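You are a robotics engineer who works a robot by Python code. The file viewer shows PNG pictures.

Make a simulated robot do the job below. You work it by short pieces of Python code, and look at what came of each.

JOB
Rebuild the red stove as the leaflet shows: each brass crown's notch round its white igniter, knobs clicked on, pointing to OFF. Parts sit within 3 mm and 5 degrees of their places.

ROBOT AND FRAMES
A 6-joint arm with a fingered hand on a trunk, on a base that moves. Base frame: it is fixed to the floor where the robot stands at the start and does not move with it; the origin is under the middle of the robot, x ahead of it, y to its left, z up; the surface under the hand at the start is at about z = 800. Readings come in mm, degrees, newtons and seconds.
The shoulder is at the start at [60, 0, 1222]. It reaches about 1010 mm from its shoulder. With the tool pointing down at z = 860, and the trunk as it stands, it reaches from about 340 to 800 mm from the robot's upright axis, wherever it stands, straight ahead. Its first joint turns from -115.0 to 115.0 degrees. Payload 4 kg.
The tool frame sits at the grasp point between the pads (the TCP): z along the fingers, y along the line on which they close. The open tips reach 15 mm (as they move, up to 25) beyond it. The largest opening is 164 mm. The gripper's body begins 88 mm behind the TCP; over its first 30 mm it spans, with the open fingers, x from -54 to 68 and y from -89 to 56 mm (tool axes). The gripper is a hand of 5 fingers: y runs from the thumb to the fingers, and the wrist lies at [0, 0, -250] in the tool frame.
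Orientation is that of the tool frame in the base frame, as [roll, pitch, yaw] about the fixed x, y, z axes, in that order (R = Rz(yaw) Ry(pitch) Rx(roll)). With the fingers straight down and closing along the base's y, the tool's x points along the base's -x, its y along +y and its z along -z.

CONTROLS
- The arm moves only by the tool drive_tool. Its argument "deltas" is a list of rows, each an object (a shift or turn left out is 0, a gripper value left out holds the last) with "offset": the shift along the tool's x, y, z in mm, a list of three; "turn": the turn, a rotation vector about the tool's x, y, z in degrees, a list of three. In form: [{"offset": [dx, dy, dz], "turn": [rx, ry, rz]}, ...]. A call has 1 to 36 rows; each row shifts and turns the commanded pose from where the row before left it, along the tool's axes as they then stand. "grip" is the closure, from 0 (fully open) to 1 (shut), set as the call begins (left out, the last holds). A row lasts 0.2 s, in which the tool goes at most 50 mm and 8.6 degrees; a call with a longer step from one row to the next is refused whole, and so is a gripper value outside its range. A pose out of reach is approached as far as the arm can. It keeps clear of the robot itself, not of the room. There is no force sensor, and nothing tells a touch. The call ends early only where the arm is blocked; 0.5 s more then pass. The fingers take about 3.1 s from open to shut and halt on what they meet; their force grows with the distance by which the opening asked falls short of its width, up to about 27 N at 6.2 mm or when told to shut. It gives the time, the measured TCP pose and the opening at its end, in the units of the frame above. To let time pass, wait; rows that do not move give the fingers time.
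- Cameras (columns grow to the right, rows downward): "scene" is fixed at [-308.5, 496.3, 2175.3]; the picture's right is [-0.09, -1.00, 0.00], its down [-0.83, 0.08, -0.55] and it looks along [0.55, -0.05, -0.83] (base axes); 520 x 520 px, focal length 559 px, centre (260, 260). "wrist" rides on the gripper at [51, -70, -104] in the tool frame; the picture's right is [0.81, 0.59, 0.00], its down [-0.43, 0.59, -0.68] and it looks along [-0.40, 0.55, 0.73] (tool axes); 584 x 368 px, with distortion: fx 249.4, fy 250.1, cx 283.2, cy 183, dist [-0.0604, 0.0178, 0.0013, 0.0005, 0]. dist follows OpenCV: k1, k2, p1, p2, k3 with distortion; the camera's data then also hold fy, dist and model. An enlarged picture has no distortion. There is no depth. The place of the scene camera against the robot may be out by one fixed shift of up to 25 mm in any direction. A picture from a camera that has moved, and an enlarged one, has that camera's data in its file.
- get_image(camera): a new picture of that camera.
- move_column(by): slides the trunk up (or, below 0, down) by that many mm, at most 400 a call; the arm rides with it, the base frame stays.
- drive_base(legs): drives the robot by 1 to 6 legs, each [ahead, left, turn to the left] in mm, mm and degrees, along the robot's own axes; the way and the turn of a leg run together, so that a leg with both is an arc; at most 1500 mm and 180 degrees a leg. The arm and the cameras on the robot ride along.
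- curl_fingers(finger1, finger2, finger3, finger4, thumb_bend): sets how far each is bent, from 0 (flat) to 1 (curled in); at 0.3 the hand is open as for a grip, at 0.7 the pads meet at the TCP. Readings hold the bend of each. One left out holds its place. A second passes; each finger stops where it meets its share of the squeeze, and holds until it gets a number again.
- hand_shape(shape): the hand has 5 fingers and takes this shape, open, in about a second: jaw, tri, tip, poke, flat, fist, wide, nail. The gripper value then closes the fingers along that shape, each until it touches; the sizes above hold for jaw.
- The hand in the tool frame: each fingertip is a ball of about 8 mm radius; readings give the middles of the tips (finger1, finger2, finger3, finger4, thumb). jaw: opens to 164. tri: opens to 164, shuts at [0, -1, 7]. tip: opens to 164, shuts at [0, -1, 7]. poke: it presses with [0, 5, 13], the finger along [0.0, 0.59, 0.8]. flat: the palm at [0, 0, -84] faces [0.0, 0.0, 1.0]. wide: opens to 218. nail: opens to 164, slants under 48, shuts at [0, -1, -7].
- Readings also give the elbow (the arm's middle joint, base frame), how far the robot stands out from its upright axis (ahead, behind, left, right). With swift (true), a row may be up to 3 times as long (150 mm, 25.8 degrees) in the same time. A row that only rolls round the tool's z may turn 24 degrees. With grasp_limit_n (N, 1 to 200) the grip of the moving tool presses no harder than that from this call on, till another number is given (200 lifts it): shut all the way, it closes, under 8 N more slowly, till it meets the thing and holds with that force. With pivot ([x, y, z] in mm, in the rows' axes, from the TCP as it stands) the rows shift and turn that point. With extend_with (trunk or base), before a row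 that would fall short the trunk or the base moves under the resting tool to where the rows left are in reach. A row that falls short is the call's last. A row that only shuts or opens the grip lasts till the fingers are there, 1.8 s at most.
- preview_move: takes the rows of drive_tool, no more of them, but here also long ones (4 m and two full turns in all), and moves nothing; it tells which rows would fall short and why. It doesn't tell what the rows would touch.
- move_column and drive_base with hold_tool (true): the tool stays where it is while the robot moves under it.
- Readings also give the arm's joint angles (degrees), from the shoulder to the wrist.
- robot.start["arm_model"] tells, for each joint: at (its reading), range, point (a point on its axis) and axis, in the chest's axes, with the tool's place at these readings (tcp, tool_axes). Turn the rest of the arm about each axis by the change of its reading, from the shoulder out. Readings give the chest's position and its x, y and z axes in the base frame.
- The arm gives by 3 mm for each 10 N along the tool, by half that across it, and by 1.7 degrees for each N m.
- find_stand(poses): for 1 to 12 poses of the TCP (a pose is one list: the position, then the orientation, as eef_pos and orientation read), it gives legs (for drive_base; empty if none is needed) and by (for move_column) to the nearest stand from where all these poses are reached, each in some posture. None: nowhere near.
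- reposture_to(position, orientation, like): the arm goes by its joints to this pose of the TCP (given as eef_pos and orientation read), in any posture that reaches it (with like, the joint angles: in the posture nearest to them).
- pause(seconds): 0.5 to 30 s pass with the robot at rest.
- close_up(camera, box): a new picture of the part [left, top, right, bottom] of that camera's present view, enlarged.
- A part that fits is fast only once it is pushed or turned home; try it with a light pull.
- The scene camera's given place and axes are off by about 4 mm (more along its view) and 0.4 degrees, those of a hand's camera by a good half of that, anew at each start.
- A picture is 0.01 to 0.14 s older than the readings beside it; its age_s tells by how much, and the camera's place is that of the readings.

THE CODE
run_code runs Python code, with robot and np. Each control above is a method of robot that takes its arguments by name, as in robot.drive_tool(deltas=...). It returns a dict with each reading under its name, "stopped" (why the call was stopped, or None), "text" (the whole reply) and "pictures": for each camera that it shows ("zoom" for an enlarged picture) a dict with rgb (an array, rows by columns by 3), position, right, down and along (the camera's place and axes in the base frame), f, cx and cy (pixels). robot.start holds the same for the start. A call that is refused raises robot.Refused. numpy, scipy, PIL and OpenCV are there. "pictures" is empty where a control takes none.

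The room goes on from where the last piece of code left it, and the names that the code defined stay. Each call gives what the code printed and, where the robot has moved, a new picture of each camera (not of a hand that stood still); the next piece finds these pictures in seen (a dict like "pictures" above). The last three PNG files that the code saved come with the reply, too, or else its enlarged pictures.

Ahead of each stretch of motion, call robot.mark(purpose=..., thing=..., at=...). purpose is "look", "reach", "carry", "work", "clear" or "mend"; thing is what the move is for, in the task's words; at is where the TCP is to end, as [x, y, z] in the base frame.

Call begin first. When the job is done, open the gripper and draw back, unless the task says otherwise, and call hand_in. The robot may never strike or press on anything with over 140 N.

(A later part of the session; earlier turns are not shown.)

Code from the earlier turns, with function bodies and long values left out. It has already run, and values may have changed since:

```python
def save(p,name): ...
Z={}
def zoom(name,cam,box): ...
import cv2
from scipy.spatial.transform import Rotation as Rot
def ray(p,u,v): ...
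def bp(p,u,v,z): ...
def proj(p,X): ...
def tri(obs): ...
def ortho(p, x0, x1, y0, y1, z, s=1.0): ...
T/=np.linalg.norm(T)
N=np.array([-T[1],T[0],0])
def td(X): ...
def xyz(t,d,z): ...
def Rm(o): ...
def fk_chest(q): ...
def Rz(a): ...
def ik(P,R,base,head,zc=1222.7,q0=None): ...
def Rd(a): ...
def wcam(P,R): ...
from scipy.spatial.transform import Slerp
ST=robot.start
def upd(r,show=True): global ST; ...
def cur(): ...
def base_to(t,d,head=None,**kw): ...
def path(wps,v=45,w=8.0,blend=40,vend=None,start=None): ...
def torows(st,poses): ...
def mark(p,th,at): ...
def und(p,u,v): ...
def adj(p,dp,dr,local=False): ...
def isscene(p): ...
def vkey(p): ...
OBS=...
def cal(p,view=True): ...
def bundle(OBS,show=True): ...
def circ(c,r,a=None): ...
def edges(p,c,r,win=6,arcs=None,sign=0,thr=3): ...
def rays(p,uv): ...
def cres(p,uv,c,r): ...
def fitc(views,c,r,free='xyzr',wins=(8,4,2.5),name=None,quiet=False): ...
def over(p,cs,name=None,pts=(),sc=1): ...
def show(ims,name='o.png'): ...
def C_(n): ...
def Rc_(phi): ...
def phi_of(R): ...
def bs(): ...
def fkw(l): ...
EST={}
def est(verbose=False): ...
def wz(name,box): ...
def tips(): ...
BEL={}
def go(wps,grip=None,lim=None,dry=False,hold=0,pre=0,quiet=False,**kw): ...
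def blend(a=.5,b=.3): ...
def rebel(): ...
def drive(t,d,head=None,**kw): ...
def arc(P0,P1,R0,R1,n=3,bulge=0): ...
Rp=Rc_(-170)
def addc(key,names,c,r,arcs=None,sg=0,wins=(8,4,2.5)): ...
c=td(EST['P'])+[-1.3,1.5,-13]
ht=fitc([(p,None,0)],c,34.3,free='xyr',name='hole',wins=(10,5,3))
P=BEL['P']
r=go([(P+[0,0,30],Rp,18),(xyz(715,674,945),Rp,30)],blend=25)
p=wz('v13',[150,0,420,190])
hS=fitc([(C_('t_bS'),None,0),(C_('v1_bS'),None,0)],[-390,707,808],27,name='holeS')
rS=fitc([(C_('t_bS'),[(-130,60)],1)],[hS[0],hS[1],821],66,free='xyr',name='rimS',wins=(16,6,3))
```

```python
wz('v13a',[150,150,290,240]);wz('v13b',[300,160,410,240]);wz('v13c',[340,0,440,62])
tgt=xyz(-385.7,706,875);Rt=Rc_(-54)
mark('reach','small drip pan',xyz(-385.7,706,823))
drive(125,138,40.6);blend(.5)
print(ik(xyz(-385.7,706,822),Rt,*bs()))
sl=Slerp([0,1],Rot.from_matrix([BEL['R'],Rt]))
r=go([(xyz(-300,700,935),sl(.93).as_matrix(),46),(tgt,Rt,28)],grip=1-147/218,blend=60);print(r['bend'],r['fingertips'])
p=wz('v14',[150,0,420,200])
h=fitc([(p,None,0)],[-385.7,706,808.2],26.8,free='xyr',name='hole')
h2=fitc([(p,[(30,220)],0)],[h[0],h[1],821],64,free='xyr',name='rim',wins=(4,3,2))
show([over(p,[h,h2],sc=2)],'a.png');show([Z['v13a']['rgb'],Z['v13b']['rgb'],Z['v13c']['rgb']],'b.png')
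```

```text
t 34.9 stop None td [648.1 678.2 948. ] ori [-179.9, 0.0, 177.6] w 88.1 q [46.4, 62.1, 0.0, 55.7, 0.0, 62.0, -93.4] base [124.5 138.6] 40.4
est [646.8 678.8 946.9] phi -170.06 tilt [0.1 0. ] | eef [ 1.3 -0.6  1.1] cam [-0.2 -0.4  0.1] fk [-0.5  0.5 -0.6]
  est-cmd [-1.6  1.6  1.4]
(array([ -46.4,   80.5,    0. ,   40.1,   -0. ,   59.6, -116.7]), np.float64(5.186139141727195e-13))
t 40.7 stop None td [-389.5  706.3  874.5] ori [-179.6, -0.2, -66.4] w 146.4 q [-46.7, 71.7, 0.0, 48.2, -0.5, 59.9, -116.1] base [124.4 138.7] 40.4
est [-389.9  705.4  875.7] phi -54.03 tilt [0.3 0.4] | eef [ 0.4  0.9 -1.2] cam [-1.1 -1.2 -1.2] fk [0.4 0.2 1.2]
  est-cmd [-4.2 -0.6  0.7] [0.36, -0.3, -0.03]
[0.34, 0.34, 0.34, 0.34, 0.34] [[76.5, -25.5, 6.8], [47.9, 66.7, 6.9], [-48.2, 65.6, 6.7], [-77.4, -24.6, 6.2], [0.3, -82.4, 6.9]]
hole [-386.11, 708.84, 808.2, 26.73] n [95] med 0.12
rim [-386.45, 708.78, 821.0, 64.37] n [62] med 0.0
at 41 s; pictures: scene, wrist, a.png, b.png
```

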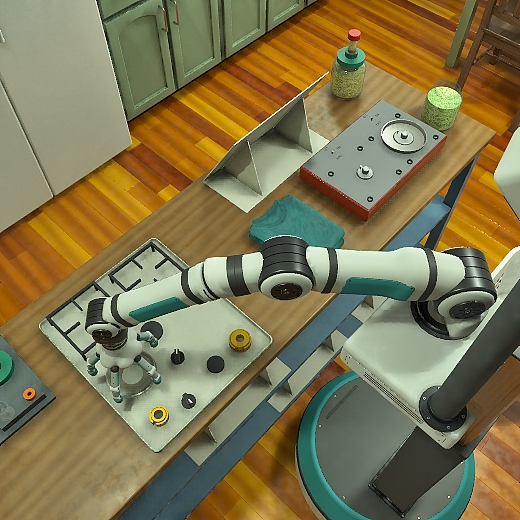

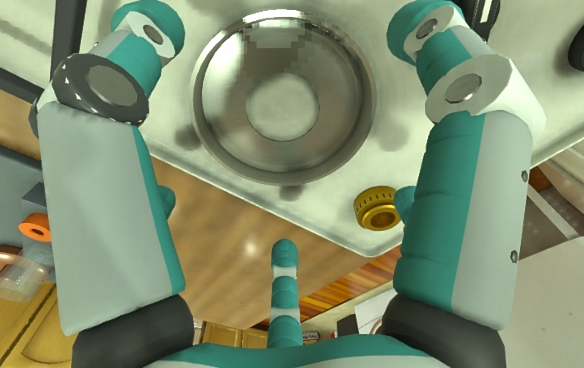

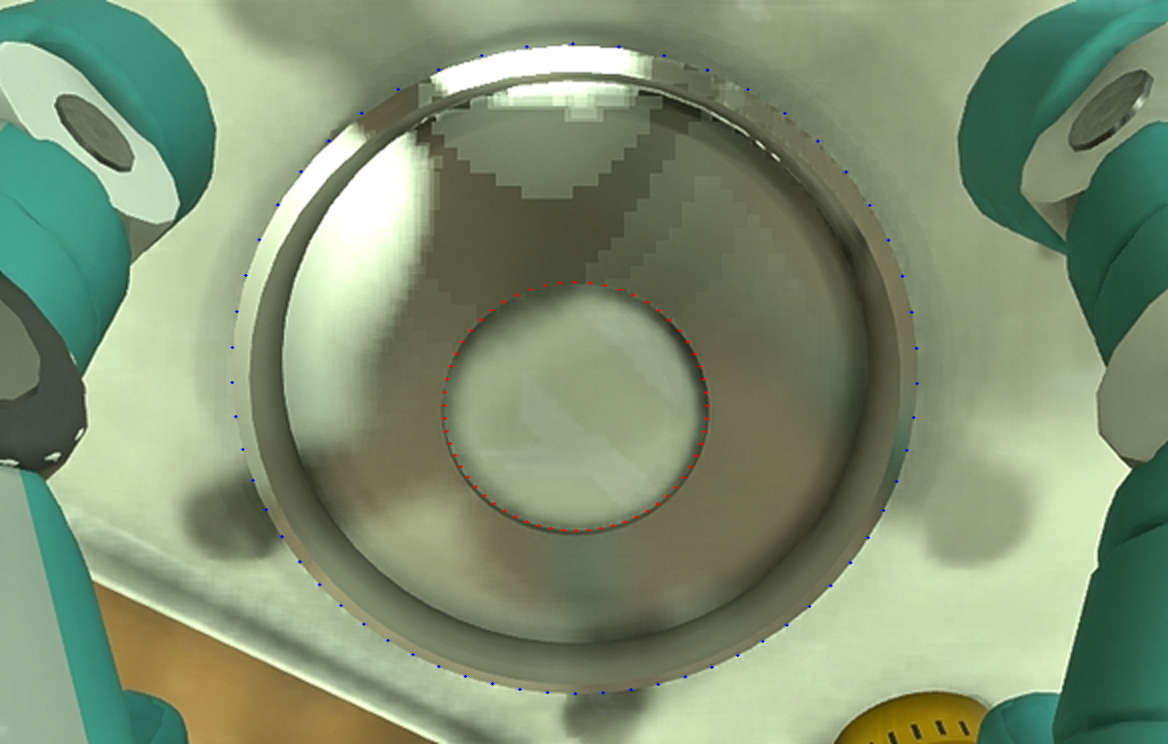

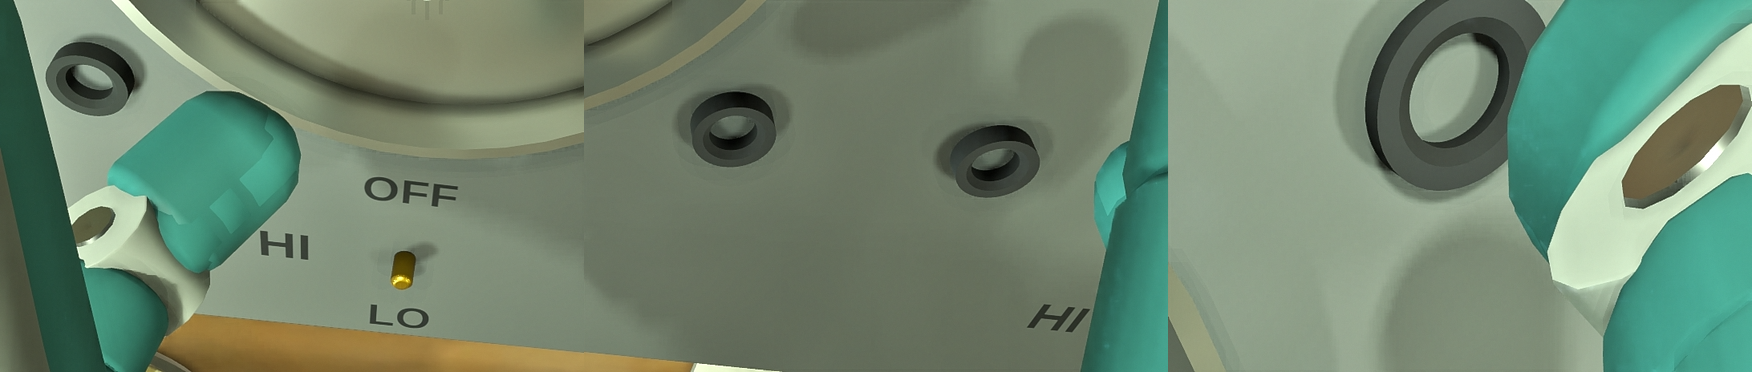

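```python
BEL['P']=EST['P'].copy();blend(0,.3)
c=xyz(-386.6,708.4,0)
r=go([(c+[0,0,850],Rt,16),(c+[0,0,823.5],Rt,10)],blend=25)
p=wz('v15',[150,30,420,250])
h2=fitc([(p,[(30,220)],0)],[-386.4,708.8,821],64.4,free='xyr',name='rim',wins=(8,4,2))
print(tips())
ok=np.hypot(*(h2[:2]-td(EST['P'])[:2]))<4 and abs(h2[3]-64.4)<1.5
def grip(g,lim=None,n=1):
    ex={} if lim is None else dict(grasp_limit_n=lim)
    r=upd(robot.drive_tool(deltas=[dict(offset=[0,0,0],turn=[0,0,0])]*n,grip=float(g),**ex));print(r['bend'],r['fingertips']);est(True);return r
if ok: grip(1-108/218,16)
show([over(p,[h2],sc=2)],'a.png')
```

```text
t 42.8 stop None td [-383.1  707.6  821.6] ori [179.8, 0.0, -66.5] w 146.4 q [-46.1, 77.7, 0.0, 45.0, 0.1, 57.2, -117.0] base [124.4 138.7] 40.4
est [-383.4  707.   821.7] phi -54.06 tilt [-0.  -0.1] | eef [ 0.3  0.6 -0.1] cam [-0.4 -0.7 -1.4] fk [0.  0.  0.7]
  est-cmd [ 3.2 -1.4 -1.8] [-0.09, 0.02, -0.06]
rim [-385.82, 706.14, 821.0, 62.77] n [56] med 0.21
[[-302.8  707.5  814.8]
 [-358.5  628.7  814.9]
 [-449.6  659.6  815.1]
 [-449.3  754.4  815.4]
 [-357.6  785.2  814.6]]
at 43 s; pictures: scene, wrist, a.png
```

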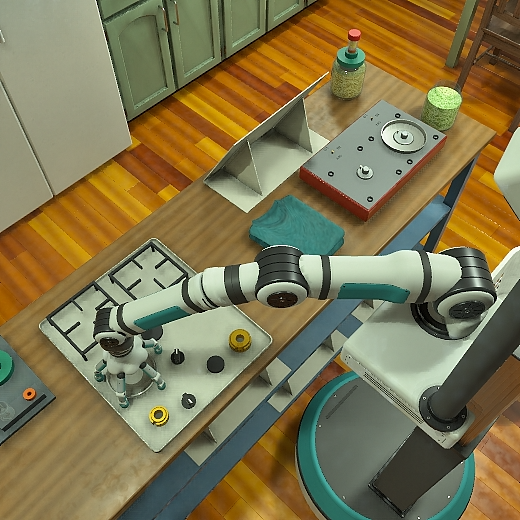

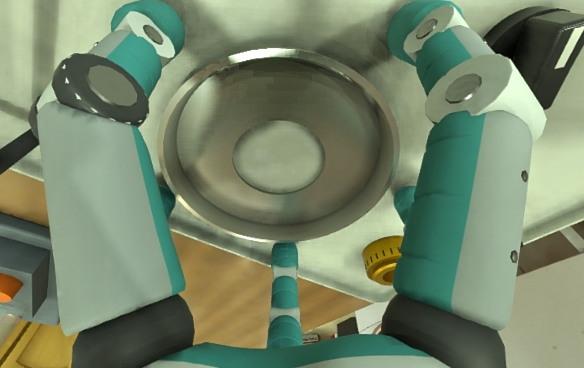

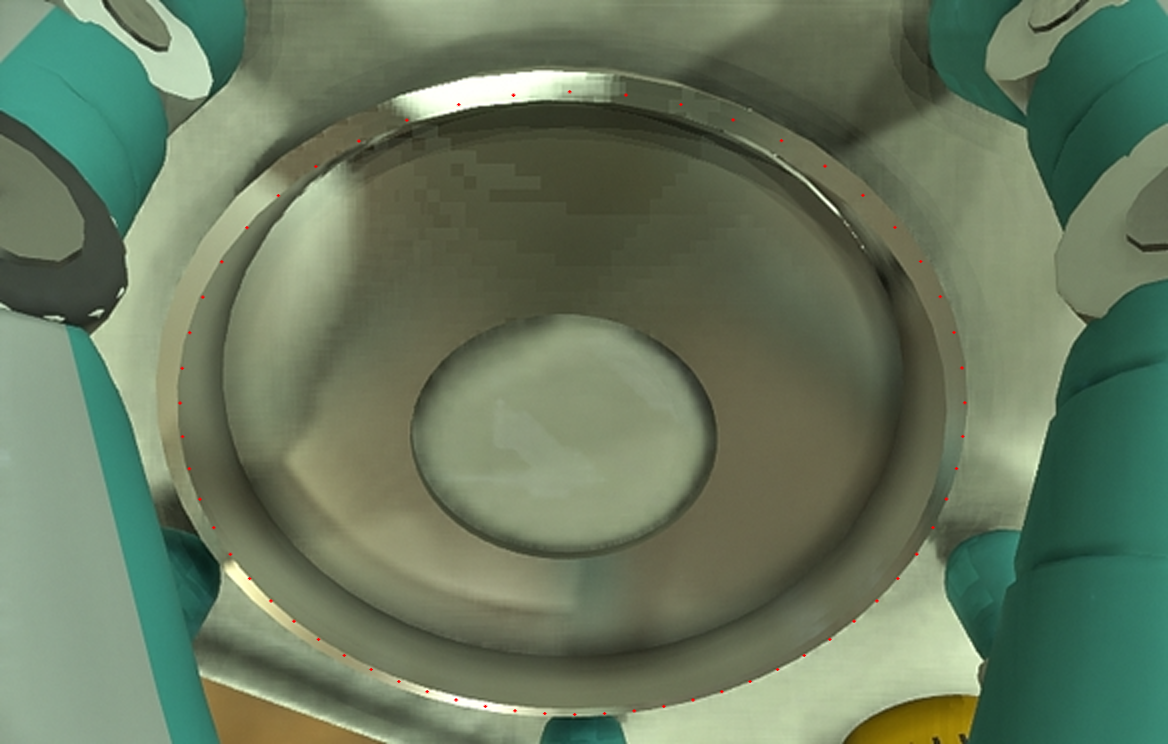

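```python
grip(1-108/218,16)
blend(.6)
mark('carry','small drip pan',xyz(524.5,672.6,883))
P=BEL['P']
r=go([(P+[0,0,20],Rt,10),(P+xyz(15,-5,60),Rt,25)],blend=20);print(r['bend'],r['fingertips'])
p=wz('v16',[150,30,420,250])
hb=fitc([(p,None,0)],td(EST['P'])+[0,0,-13],27,free='xyr',name='hole',wins=(14,8,4,2))
show([over(p,[hb],sc=2)],'a.png')
```

```text
t 44.2 stop None td [-383.1  707.7  821.6] ori [179.8, -0.1, -66.5] w 121.3 q [-46.1, 77.7, 0.0, 45.0, 0.1, 57.2, -117.0] base [124.4 138.7] 40.4
[0.41, 0.41, 0.41, 0.4, 0.41] [[64.1, -22.2, 7.0], [40.2, 53.9, 6.7], [-38.2, 54.3, 6.6], [-64.8, -21.7, 7.4], [-0.3, -69.5, 8.7]]
est [-383.5  707.1  821.6] phi -54.06 tilt [ 0.  -0.1] | eef [0.3 0.6 0. ] cam [-0.4 -0.7 -1.3] fk [0.  0.  0.7]
t 45.7 stop None td [-365.6  701.8  880.9] ori [179.8, 0.0, -66.5] w 121.0 q [-45.5, 66.9, 0.0, 56.7, 0.1, 56.3, -117.7] base [124.4 138.7] 40.4
est [-366.8  700.8  881.5] phi -54.01 tilt [-0.  -0.1] | eef [ 1.2  1.  -0.6] cam [-1.  -1.  -0.3] fk [-0.1 -0.   0.5]
  est-cmd [ 2.9 -1.8 -0.8] [-0.11, 0.04, -0.01]
[0.41, 0.41, 0.41, 0.4, 0.41] [[64.1, -22.2, 7.0], [40.2, 53.9, 6.7], [-38.2, 54.3, 6.6], [-64.8, -21.7, 7.4], [-0.3, -69.5, 8.7]]
hole [-366.98, 700.73, 868.53, 27.41] n [106] med 0.07
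at 46 s; pictures: scene, wrist, a.png
```

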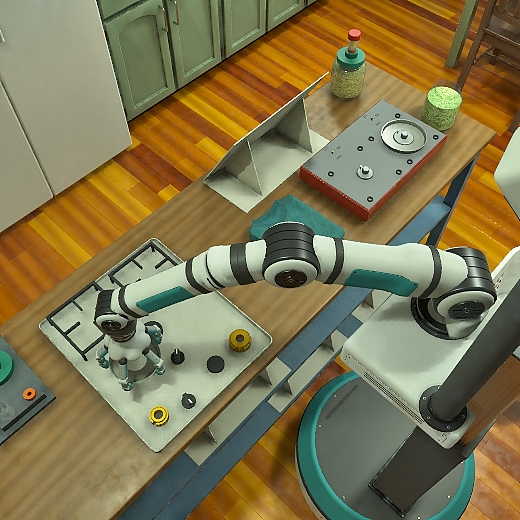

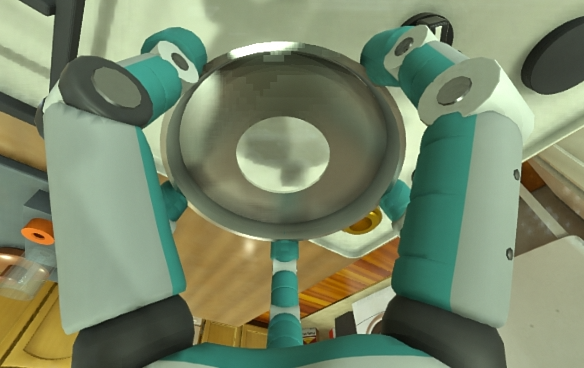

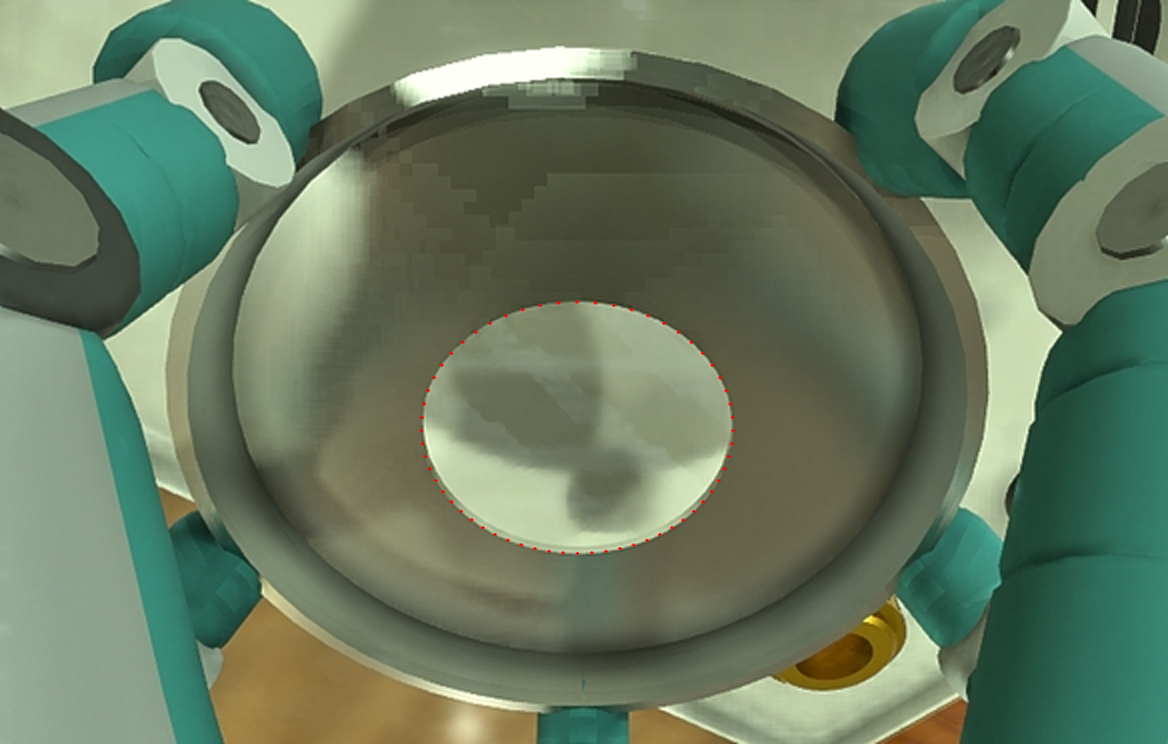

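```python
blend(.7)
Rp=Rc_(-140);tgt=xyz(524.5,672.6,911)
sl=Slerp([0,1],Rot.from_matrix([BEL['R'],Rp]))
r=go([(xyz(-200,690,930),sl(.18).as_matrix(),45),(xyz(500,673,930),Rp,45),(tgt,Rp,15)],blend=60)
p=wz('v17',[205,85,365,205]);zoom('m17','scene',[335,135,395,195])
hb=fitc([(p,None,0)],td(EST['P'])+[0,0,-11],27,free='xyr',name='hole',wins=(10,6,3,2))
show([over(p,[hb,[524.5,672.6,891.3,9.5]],sc=2),over(C_('m17'),[hb],sc=1.5)],'a.png')
```

```text
t 51.7 stop None td [524.  676.3 910.3] ori [-179.9, 0.1, -152.4] w 120.2 q [38.9, 51.2, 0.0, 82.3, 0.0, 46.4, -116.2] base [124.4 138.7] 40.4
est [522.8 676.9 910.3] phi -139.85 tilt [0.  0.1] | eef [ 1.3 -0.6  0. ] cam [ 0.8 -0.4 -0.6] fk [-1.   0.5  0.3]
  est-cmd [-1.7  4.3 -0.7] [0.07, -0.01, 0.15]
hole [524.24, 676.56, 899.27, 26.98] n [99] med 0.04
at 52 s; pictures: scene, wrist, a.png
```

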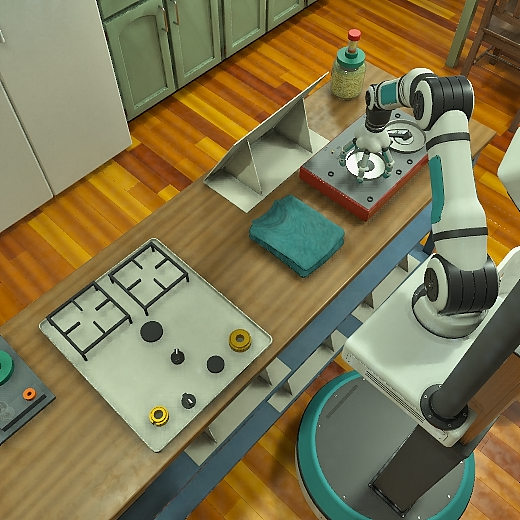

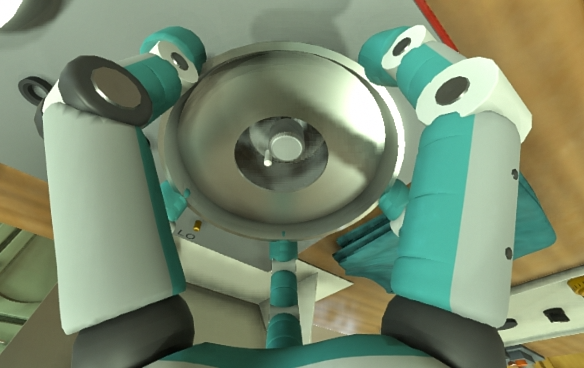

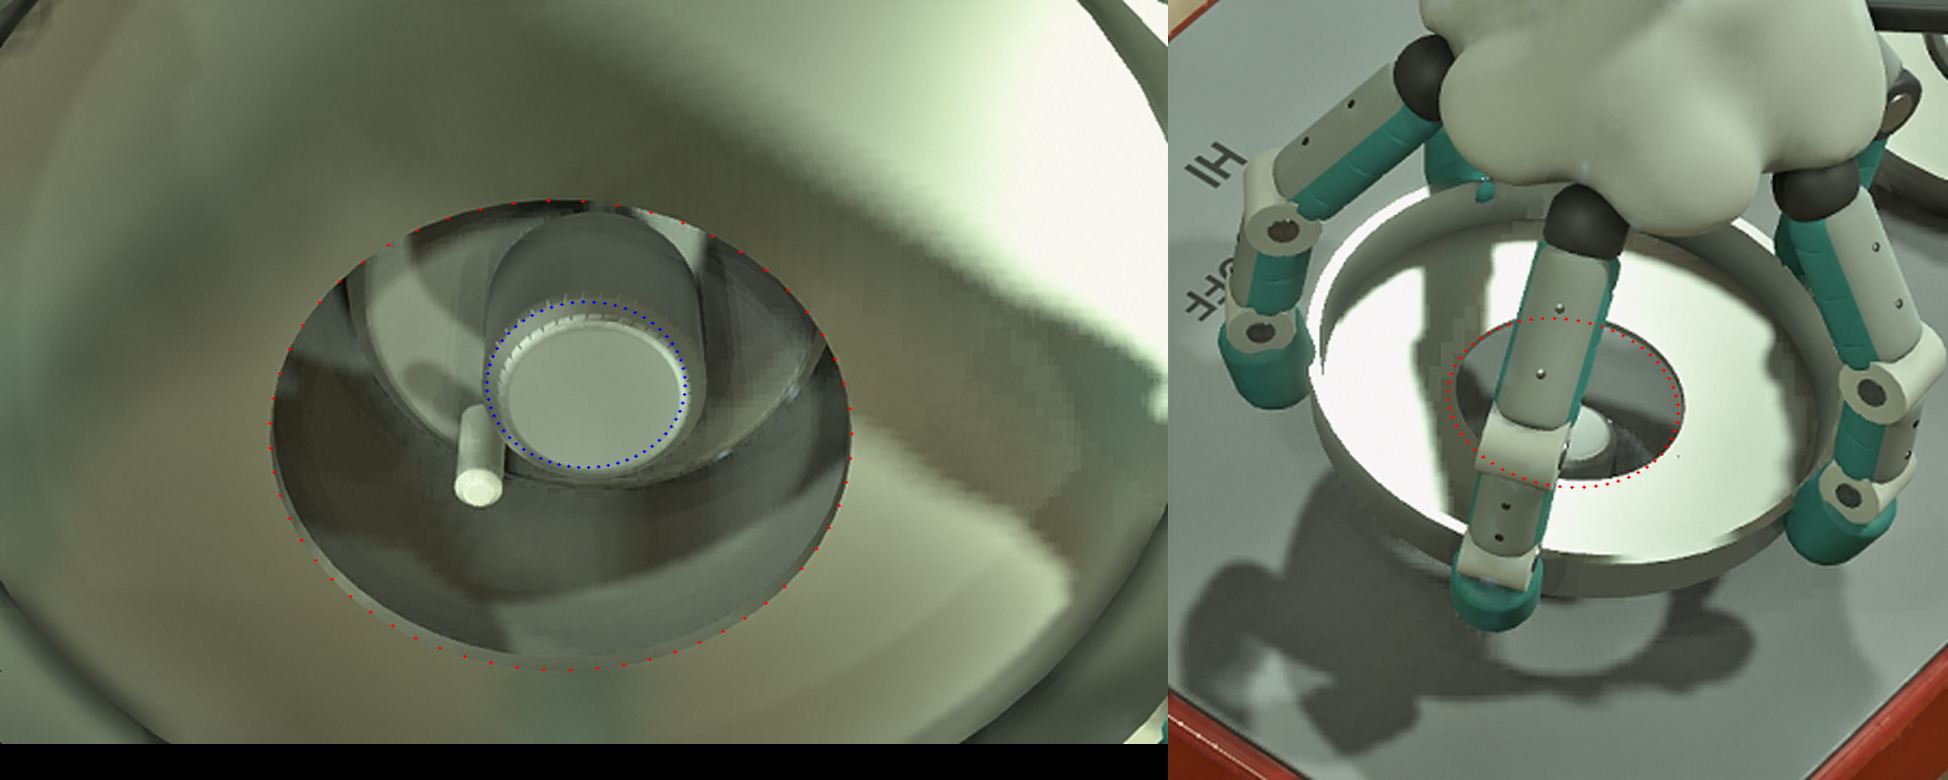

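```python
pt=fitc([(p,None,0)],td(bp(p,297.5,197,891.3)),8.5,free='xyr',name='post',wins=(4,3,2))
OBS['postL'].append(('v17',)+tuple(proj(p,xyz(*pt[:3]))[0]));OBS['ignL'].append(('v17',239,243.5))
dl=pt[:2]-hb[:2];print(dl)
P=BEL['P']
r=go([(P+xyz(dl[0],dl[1],-8),Rp,8),(P+xyz(dl[0],dl[1],-21),Rp,8)],blend=20)
p=wz('v18',[205,95,365,215]);zoom('m18','scene',[340,145,390,195])
hb=fitc([(p,None,0)],td(EST['P'])+[1.3,-.3,-11],27,free='xyr',name='hole',wins=(6,3,2))
pt=fitc([(p,None,0)],pt[:3],pt[3],free='xyr',name='post',wins=(10,4,3,2))
show([over(p,[hb,pt],sc=2),over(C_('m18'),[],sc=1.5)],'a.png')
```

```text
post [522.77, 672.84, 891.3, 8.69] n [119] med 0.08
[-1.5 -3.7]
t 52.9 stop None td [523.2 673.2 891.2] ori [-179.9, 0.1, -152.4] w 120.2 q [39.1, 52.8, 0.0, 82.8, 0.1, 44.2, -116.4] base [124.4 138.7] 40.4
est [521.7 672.8 890.6] phi -139.89 tilt [0.  0.1] | eef [1.5 0.4 0.6] cam [ 0.2 -1.1 -0.5] fk [-0.8  0.3 -0. ]
  est-cmd [-1.4  3.9  0.6] [0.12, -0.04, 0.11]
hole [523.17, 672.47, 879.63, 26.96] n [104] med 0.05
post [522.66, 674.59, 891.3, 9.07] n [101] med 0.11
at 53 s; pictures: scene, wrist, a.png
```

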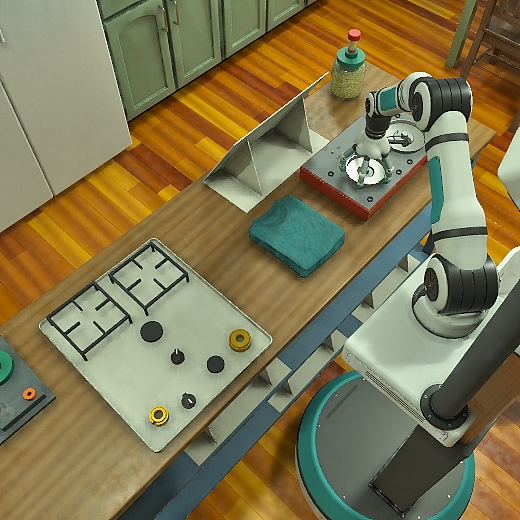

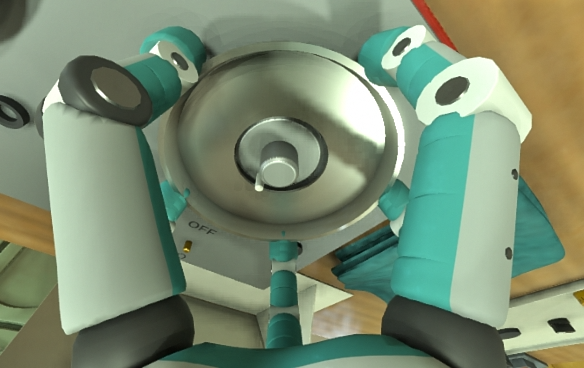

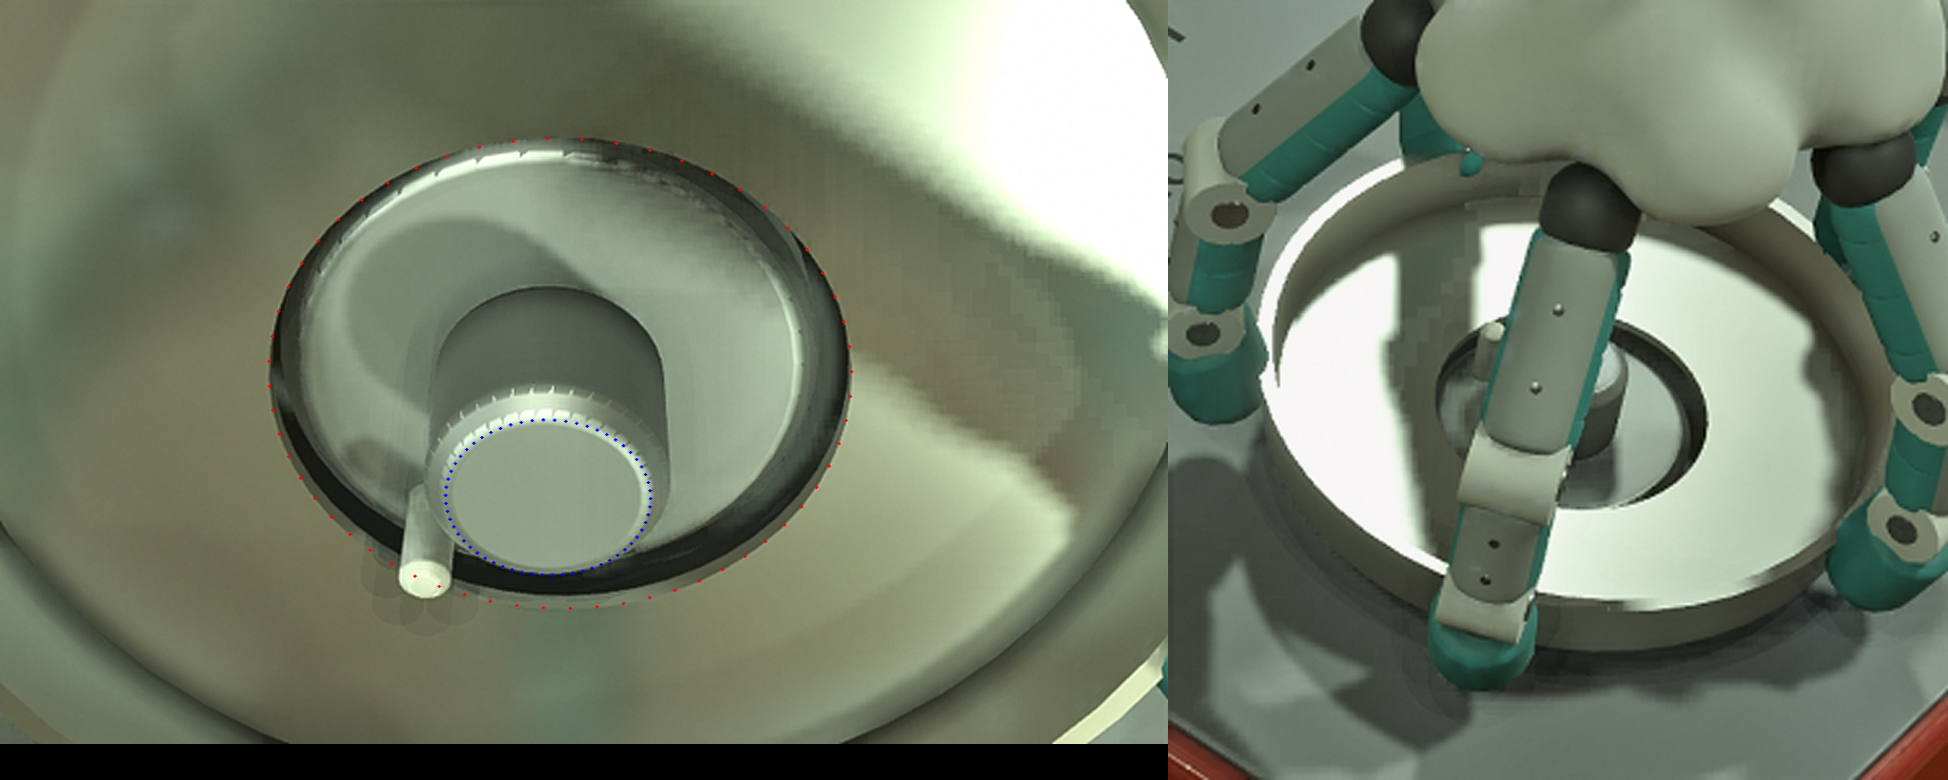

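```python
P=BEL['P']
r=go([(P+xyz(-.6,1.8,-2),Rp,4),(P+xyz(-.6,1.8,-8.5),Rp,4)],blend=20);print(r['fingertips'])
p=wz('v19',[205,95,365,215]);zoom('m19','scene',[340,145,390,195])
show([over(p,[],sc=2),over(C_('m19'),[],sc=1.5)],'a.png')
```

```text
t 53.8 stop None td [522.9 674.5 883.1] ori [-179.9, 0.0, -152.4] w 120.1 q [38.9, 53.9, 0.0, 82.1, 0.0, 43.9, -116.2] base [124.4 138.7] 40.4
est [521.2 674.6 882.4] phi -139.85 tilt [0. 0.] | eef [ 1.7 -0.1  0.7] cam [-0.  -0.8 -0.9] fk [-0.8  0.4  0.1]
  est-cmd [-1.2  3.9  0.9] [0.01, -0.03, 0.15]
[[62.5, -21.5, 7.2], [38.5, 53.3, 6.8], [-39.5, 54.1, 7.3], [-65.7, -22.1, 7.5], [-0.3, -69.5, 8.7]]
at 54 s; pictures: scene, wrist, a.png
```

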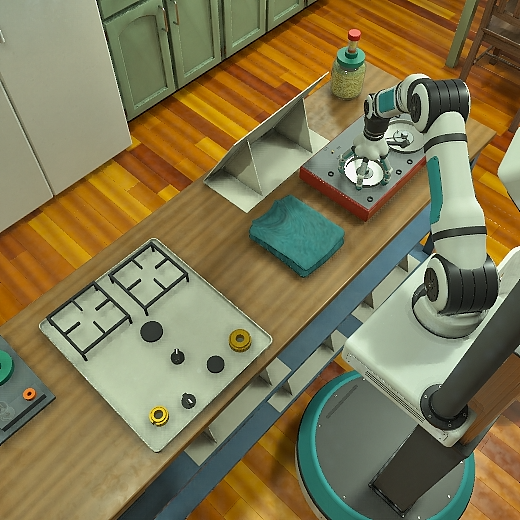

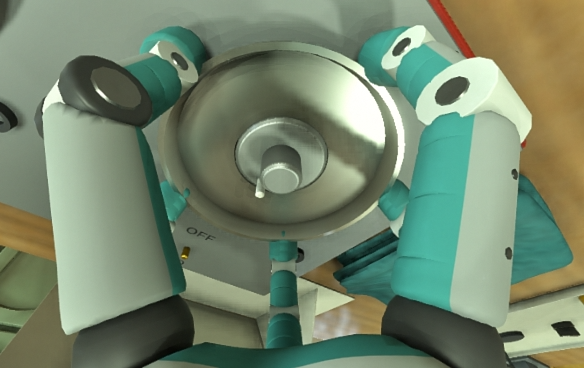

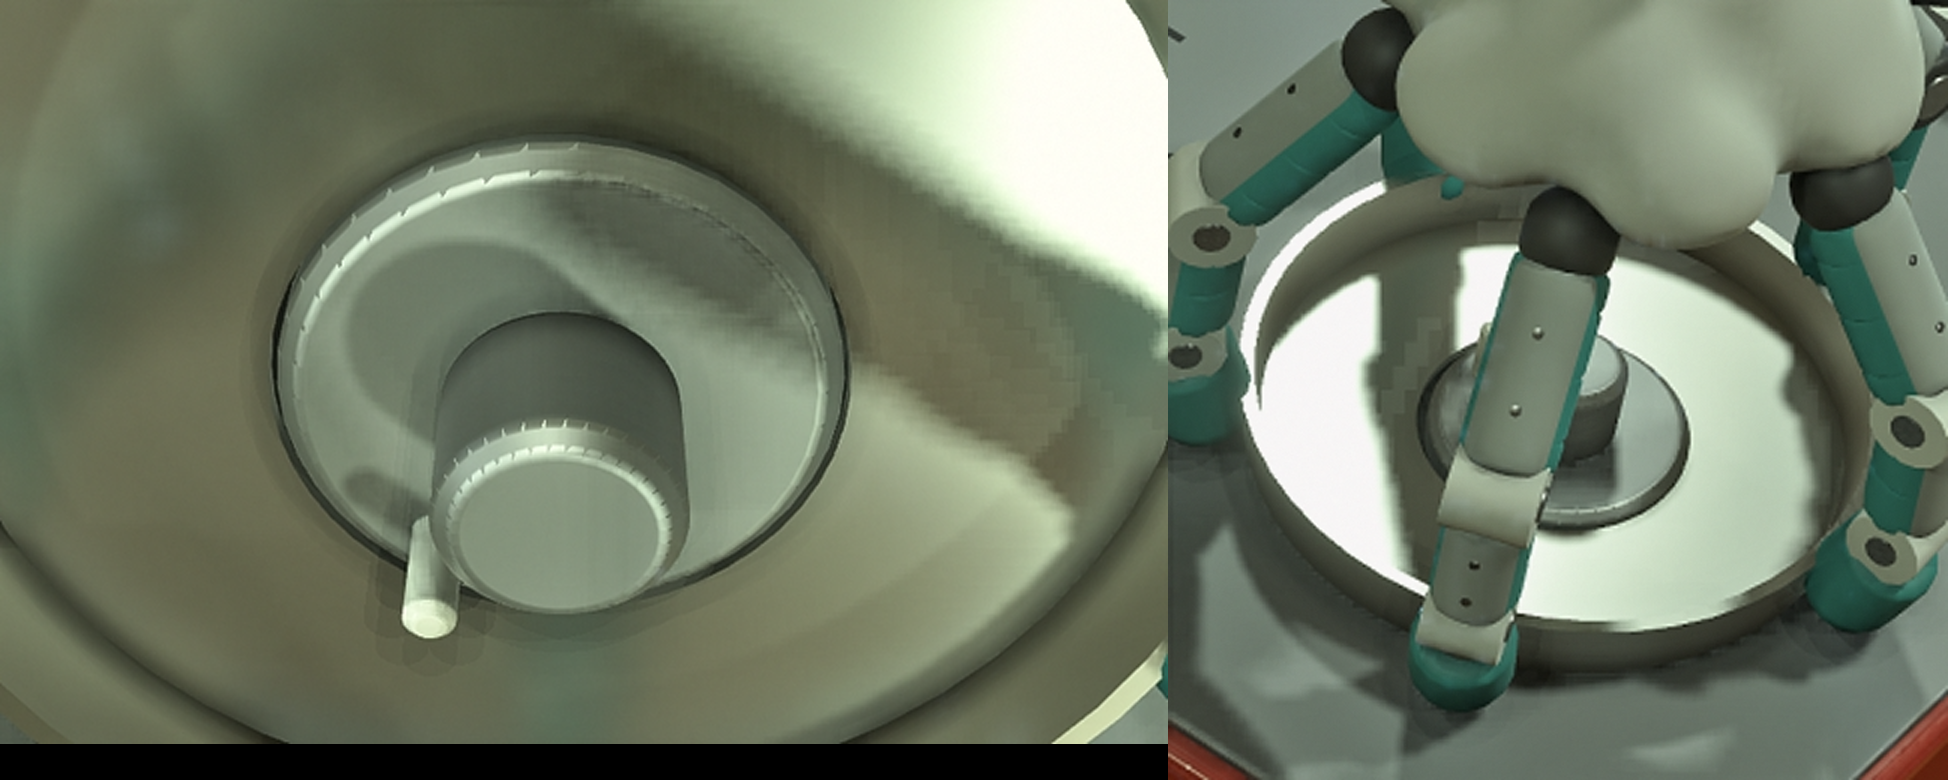

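```python
mark('clear','small drip pan',xyz(500,672,935))
grip(1-146/218)
blend(.7)
P=BEL['P']
r=go([(P+[0,0,28],Rp,18),(xyz(505,670,938),Rp,30)],blend=25);blend()
p=wz('v20',[150,0,420,190]);zoom('m20','scene',[330,135,400,205])
show([over(p,[],sc=1.5),over(C_('m20'),[],sc=1.5)],'a.png')
hs=fitc([(C_('t_crS'),None,0),(C_('v1_crS'),None,0),(C_('v3_crS'),None,0)],[-410.4,571.1,829.1],12.3,name='S hole',wins=(5,3,2))
hl=fitc([(C_('t_crL'),None,0),(C_('v1_crL'),None,0)],[-131.1,570.5,829.8],12.3,name='L hole',wins=(5,3,2))
def orth(p,c,half=40,s=.16):
    a=np.arange(-half,half,s);TT,DD=np.meshgrid(c[0]+a,c[1]-a)
    Xw=TT.reshape(-1,1)*T+DD.reshape(-1,1)*N+[0,0,c[2]];uv=proj(p,Xw).astype('float32')
    return cv2.remap(p['rgb'].astype('uint8'),uv[:,0].reshape(TT.shape),uv[:,1].reshape(TT.shape),cv2.INTER_CUBIC)
def cross(im):
    im=im.copy();h,w=im.shape[:2];im[h//2,::4]=(255,0,0);im[::4,w//2]=(255,0,0);return im
show([cross(orth(C_('t_crS'),np.r_[hs[:2],824])),cross(orth(C_('t_crL'),np.r_[hl[:2],824])),cross(orth(C_('v1_crL'),np.r_[hl[:2],824]))],'b.png')
show([over(C_('v3_crS'),[hs,np.r_[hs[:2],824,25],np.r_[hs[:2],806,25]],sc=2),over(C_('v1_crL'),[hl,np.r_[hl[:2],824,32],np.r_[hl[:2],806,32]],sc=1.5)],'c.png')
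```

```text
t 55.4 stop None td [522.8 674.7 883. ] ori [-179.9, 0.1, -152.4] w 144.3 q [38.9, 53.9, 0.0, 82.1, 0.1, 43.8, -116.2] base [124.4 138.7] 40.4
[0.35, 0.35, 0.34, 0.34, 0.35] [[76.0, -24.9, 7.6], [46.9, 64.5, 5.9], [-48.3, 65.3, 5.9], [-78.4, -25.0, 7.6], [-0.2, -80.7, 6.3]]
est [521.3 674.9 882.3] phi -139.88 tilt [0.1 0.1] | eef [ 1.5 -0.2  0.7] cam [-0.2 -0.8 -0.9] fk [-0.7  0.5  0.1]
t 56.6 stop None td [505.6 672.4 938.8] ori [-179.8, 0.2, -152.4] w 144.3 q [37.9, 46.2, 0.0, 86.9, 0.0, 46.7, -115.1] base [124.3 138.6] 40.4
est [504.8 671.5 938.5] phi -139.92 tilt [0.1 0.1] | eef [0.8 0.9 0.3] cam [ 0.3 -0.9  0.4] fk [-0.6  0.  -0.3]
  est-cmd [-0.2  1.5  0.5] [0.14, -0.14, 0.08]
S hole [-410.75, 571.12, 828.79, 11.58] n [120, 120, 120] med 0.14
L hole [-131.16, 570.59, 829.82, 11.61] n [120, 120] med 0.11
at 57 s; pictures: scene, wrist, a.png, b.png
```

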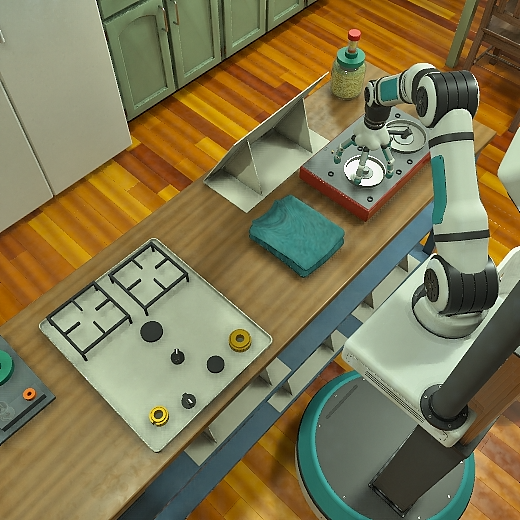

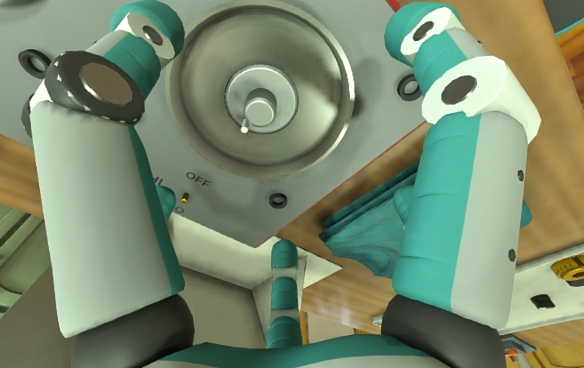

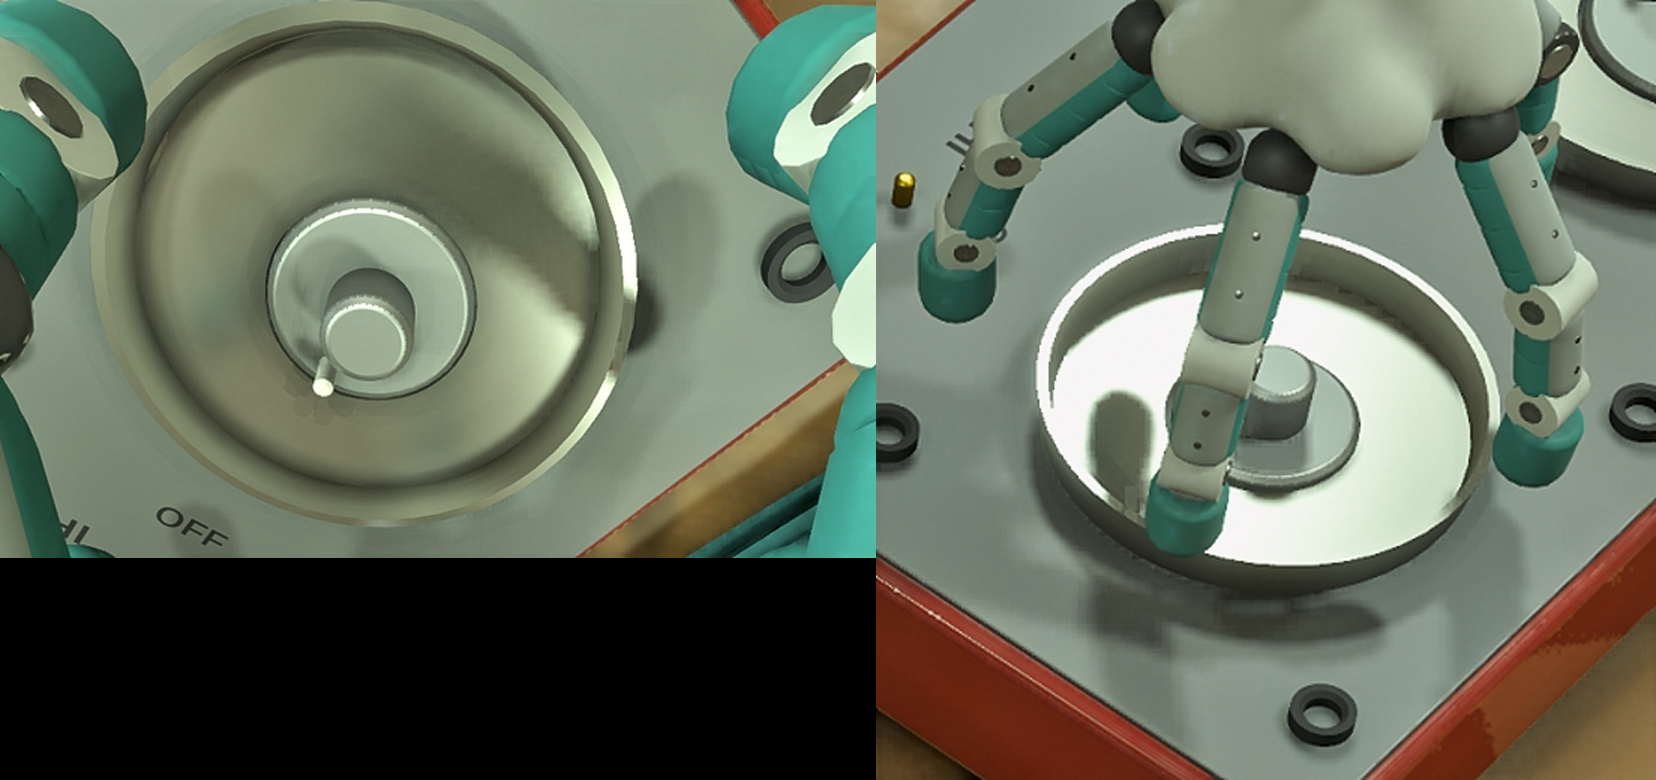

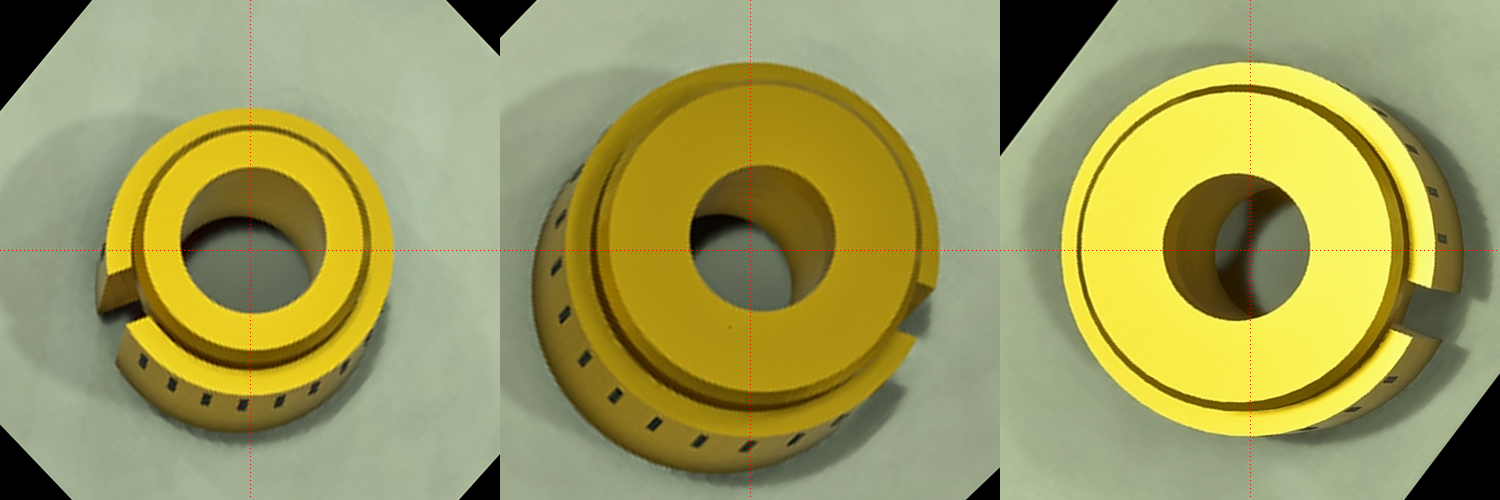

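```python
wz('v20a',[160,160,300,225]);wz('v20b',[370,55,460,125]);wz('v20c',[5,35,85,95])
def yawpath(pts,phi0,phi1,s0=0.,s1=1.):
    """way points (td xyz, speed); yaw spread over the way"""
    Ps=[BEL['P']]+[xyz(*p[:3]) for p in pts];L=np.r_[0,np.cumsum([np.linalg.norm(b-a) for a,b in zip(Ps,Ps[1:])])];out=[]
    Rb=BEL['R'];off=Rot.from_matrix(Rb@Rc_(phi0).T).as_rotvec()
    ss=sorted(set(list(L[1:]/L[-1])+[s for s in np.linspace(s0,s1,5) if s>0]))
    for s in ss:
        P=np.array([np.interp(s*L[-1],L,[p[k] for p in Ps]) for k in range(3)]);i=min(np.searchsorted(L,s*L[-1]-1e-6)-1,len(pts)-1)
        f=np.clip((s-s0)/(s1-s0),0,1)
        out.append((P,Rot.from_rotvec(off*(1-f)).as_matrix()@Rc_(phi0+(phi1-phi0)*f),pts[max(i,0)][3]))
    return out
mark('reach','small brass crown',xyz(-410.7,571.1,823))
print(ik(xyz(-410.7,571.1,823),Rc_(110.3),*bs()))
wps=yawpath([(-340,585,915,46),(-410.7,571.1,865,25)],phi_of(BEL['R']),110.3-360+0,0,.93)
def jpath(wps):
    q=np.array(ST['joint angles']);
    for w in wps: q,e=ik(w[0],w[1],*bs(),q0=q);print(td(w[0]),round(phi_of(w[1])),q,round(e,1))
jpath(wps)
```

```text
(array([-56.4,  66.5,   0. ,  67.9,   0. ,  45.7,  88.9]), np.float64(2.8108323962890838e-11))
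[288.2 648.8 932.3] -167 [ 18.5  32.8   0.  113.8  -0.2  33.5 -68. ] 0.0
[ 71.5 626.8 926.3] 165 [ -8.6  29.    0.  122.4  -0.2  28.7 -13.5] 0.0
[-145.3  604.8  920.4] 138 [-34.9  35.5   0.  111.3  -0.1  33.2  40.2] 0.0
[-340.  585.  915.] 113 [-51.5  49.5   0.   85.4  -0.   45.2  81.3] 0.0
[-357.8  581.5  902.4] 110 [-52.8  52.4   0.   82.1  -0.   45.6  85.3] 0.0
[-410.7  571.1  865. ] 110 [-56.4  61.6   0.   70.5   0.   48.   88.9] 0.0
at 57 s; pictures: 167_zoom.png, 168_zoom.png, 169_zoom.png
```

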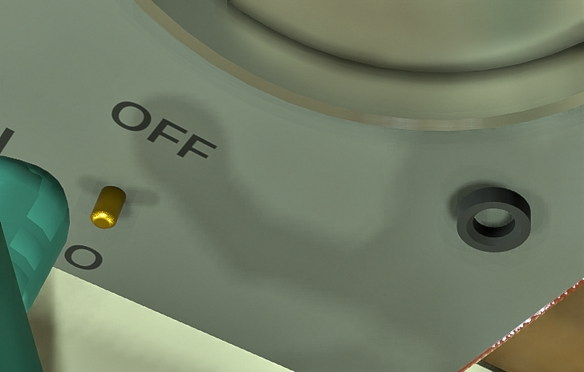

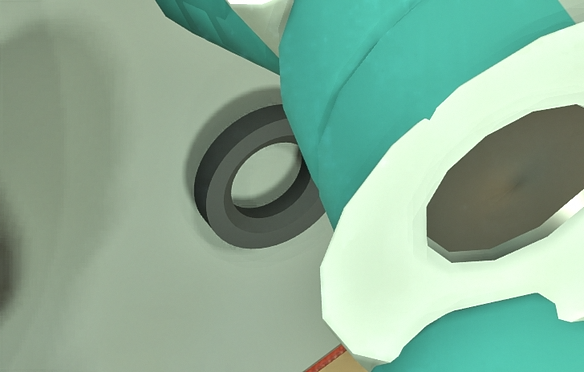

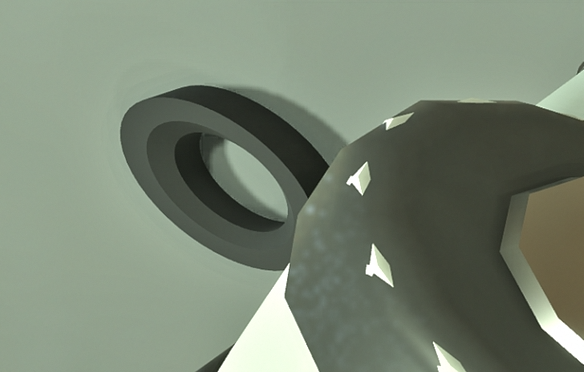

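```python
r=go(wps,grip=1-70/218,blend=60);print(r['bend'],r['fingertips'])
p=wz('v21',[205,50,365,170])
h=fitc([(p,None,0)],[-410.7,571.1,829],11.6,free='xyr',name='hole',wins=(14,8,4,2))
show([over(p,[h,np.r_[h[:2],824,23]],sc=1.5),cross(orth(p,np.r_[h[:2],824]))],'a.png')
```

```text
t 62.6 stop None td [-406.4  571.8  865.6] ori [-180.0, 0.1, 98.0] w 68.9 q [-56.3, 59.8, 0.0, 73.3, 0.0, 46.8, 88.7] base [124.4 138.7] 40.4
est [-408.2  570.2  865.8] phi 110.45 tilt [0.1 0. ] | eef [ 1.7  1.6 -0.2] cam [-1.2  0.2 -1.3] fk [-0.2 -0.9  0.8]
  est-cmd [ 2.5 -0.9  0.8] [0.03, -0.05, 0.15]
[0.53, 0.53, 0.53, 0.53, 0.53] [[40.2, -13.4, 7.9], [24.9, 34.8, 6.4], [-25.1, 34.7, 6.7], [-40.5, -13.0, 6.6], [0.0, -42.9, 7.5]]
hole [-412.01, 574.13, 829.0, 11.68] n [120] med 0.01
at 63 s; pictures: scene, wrist, a.png
```

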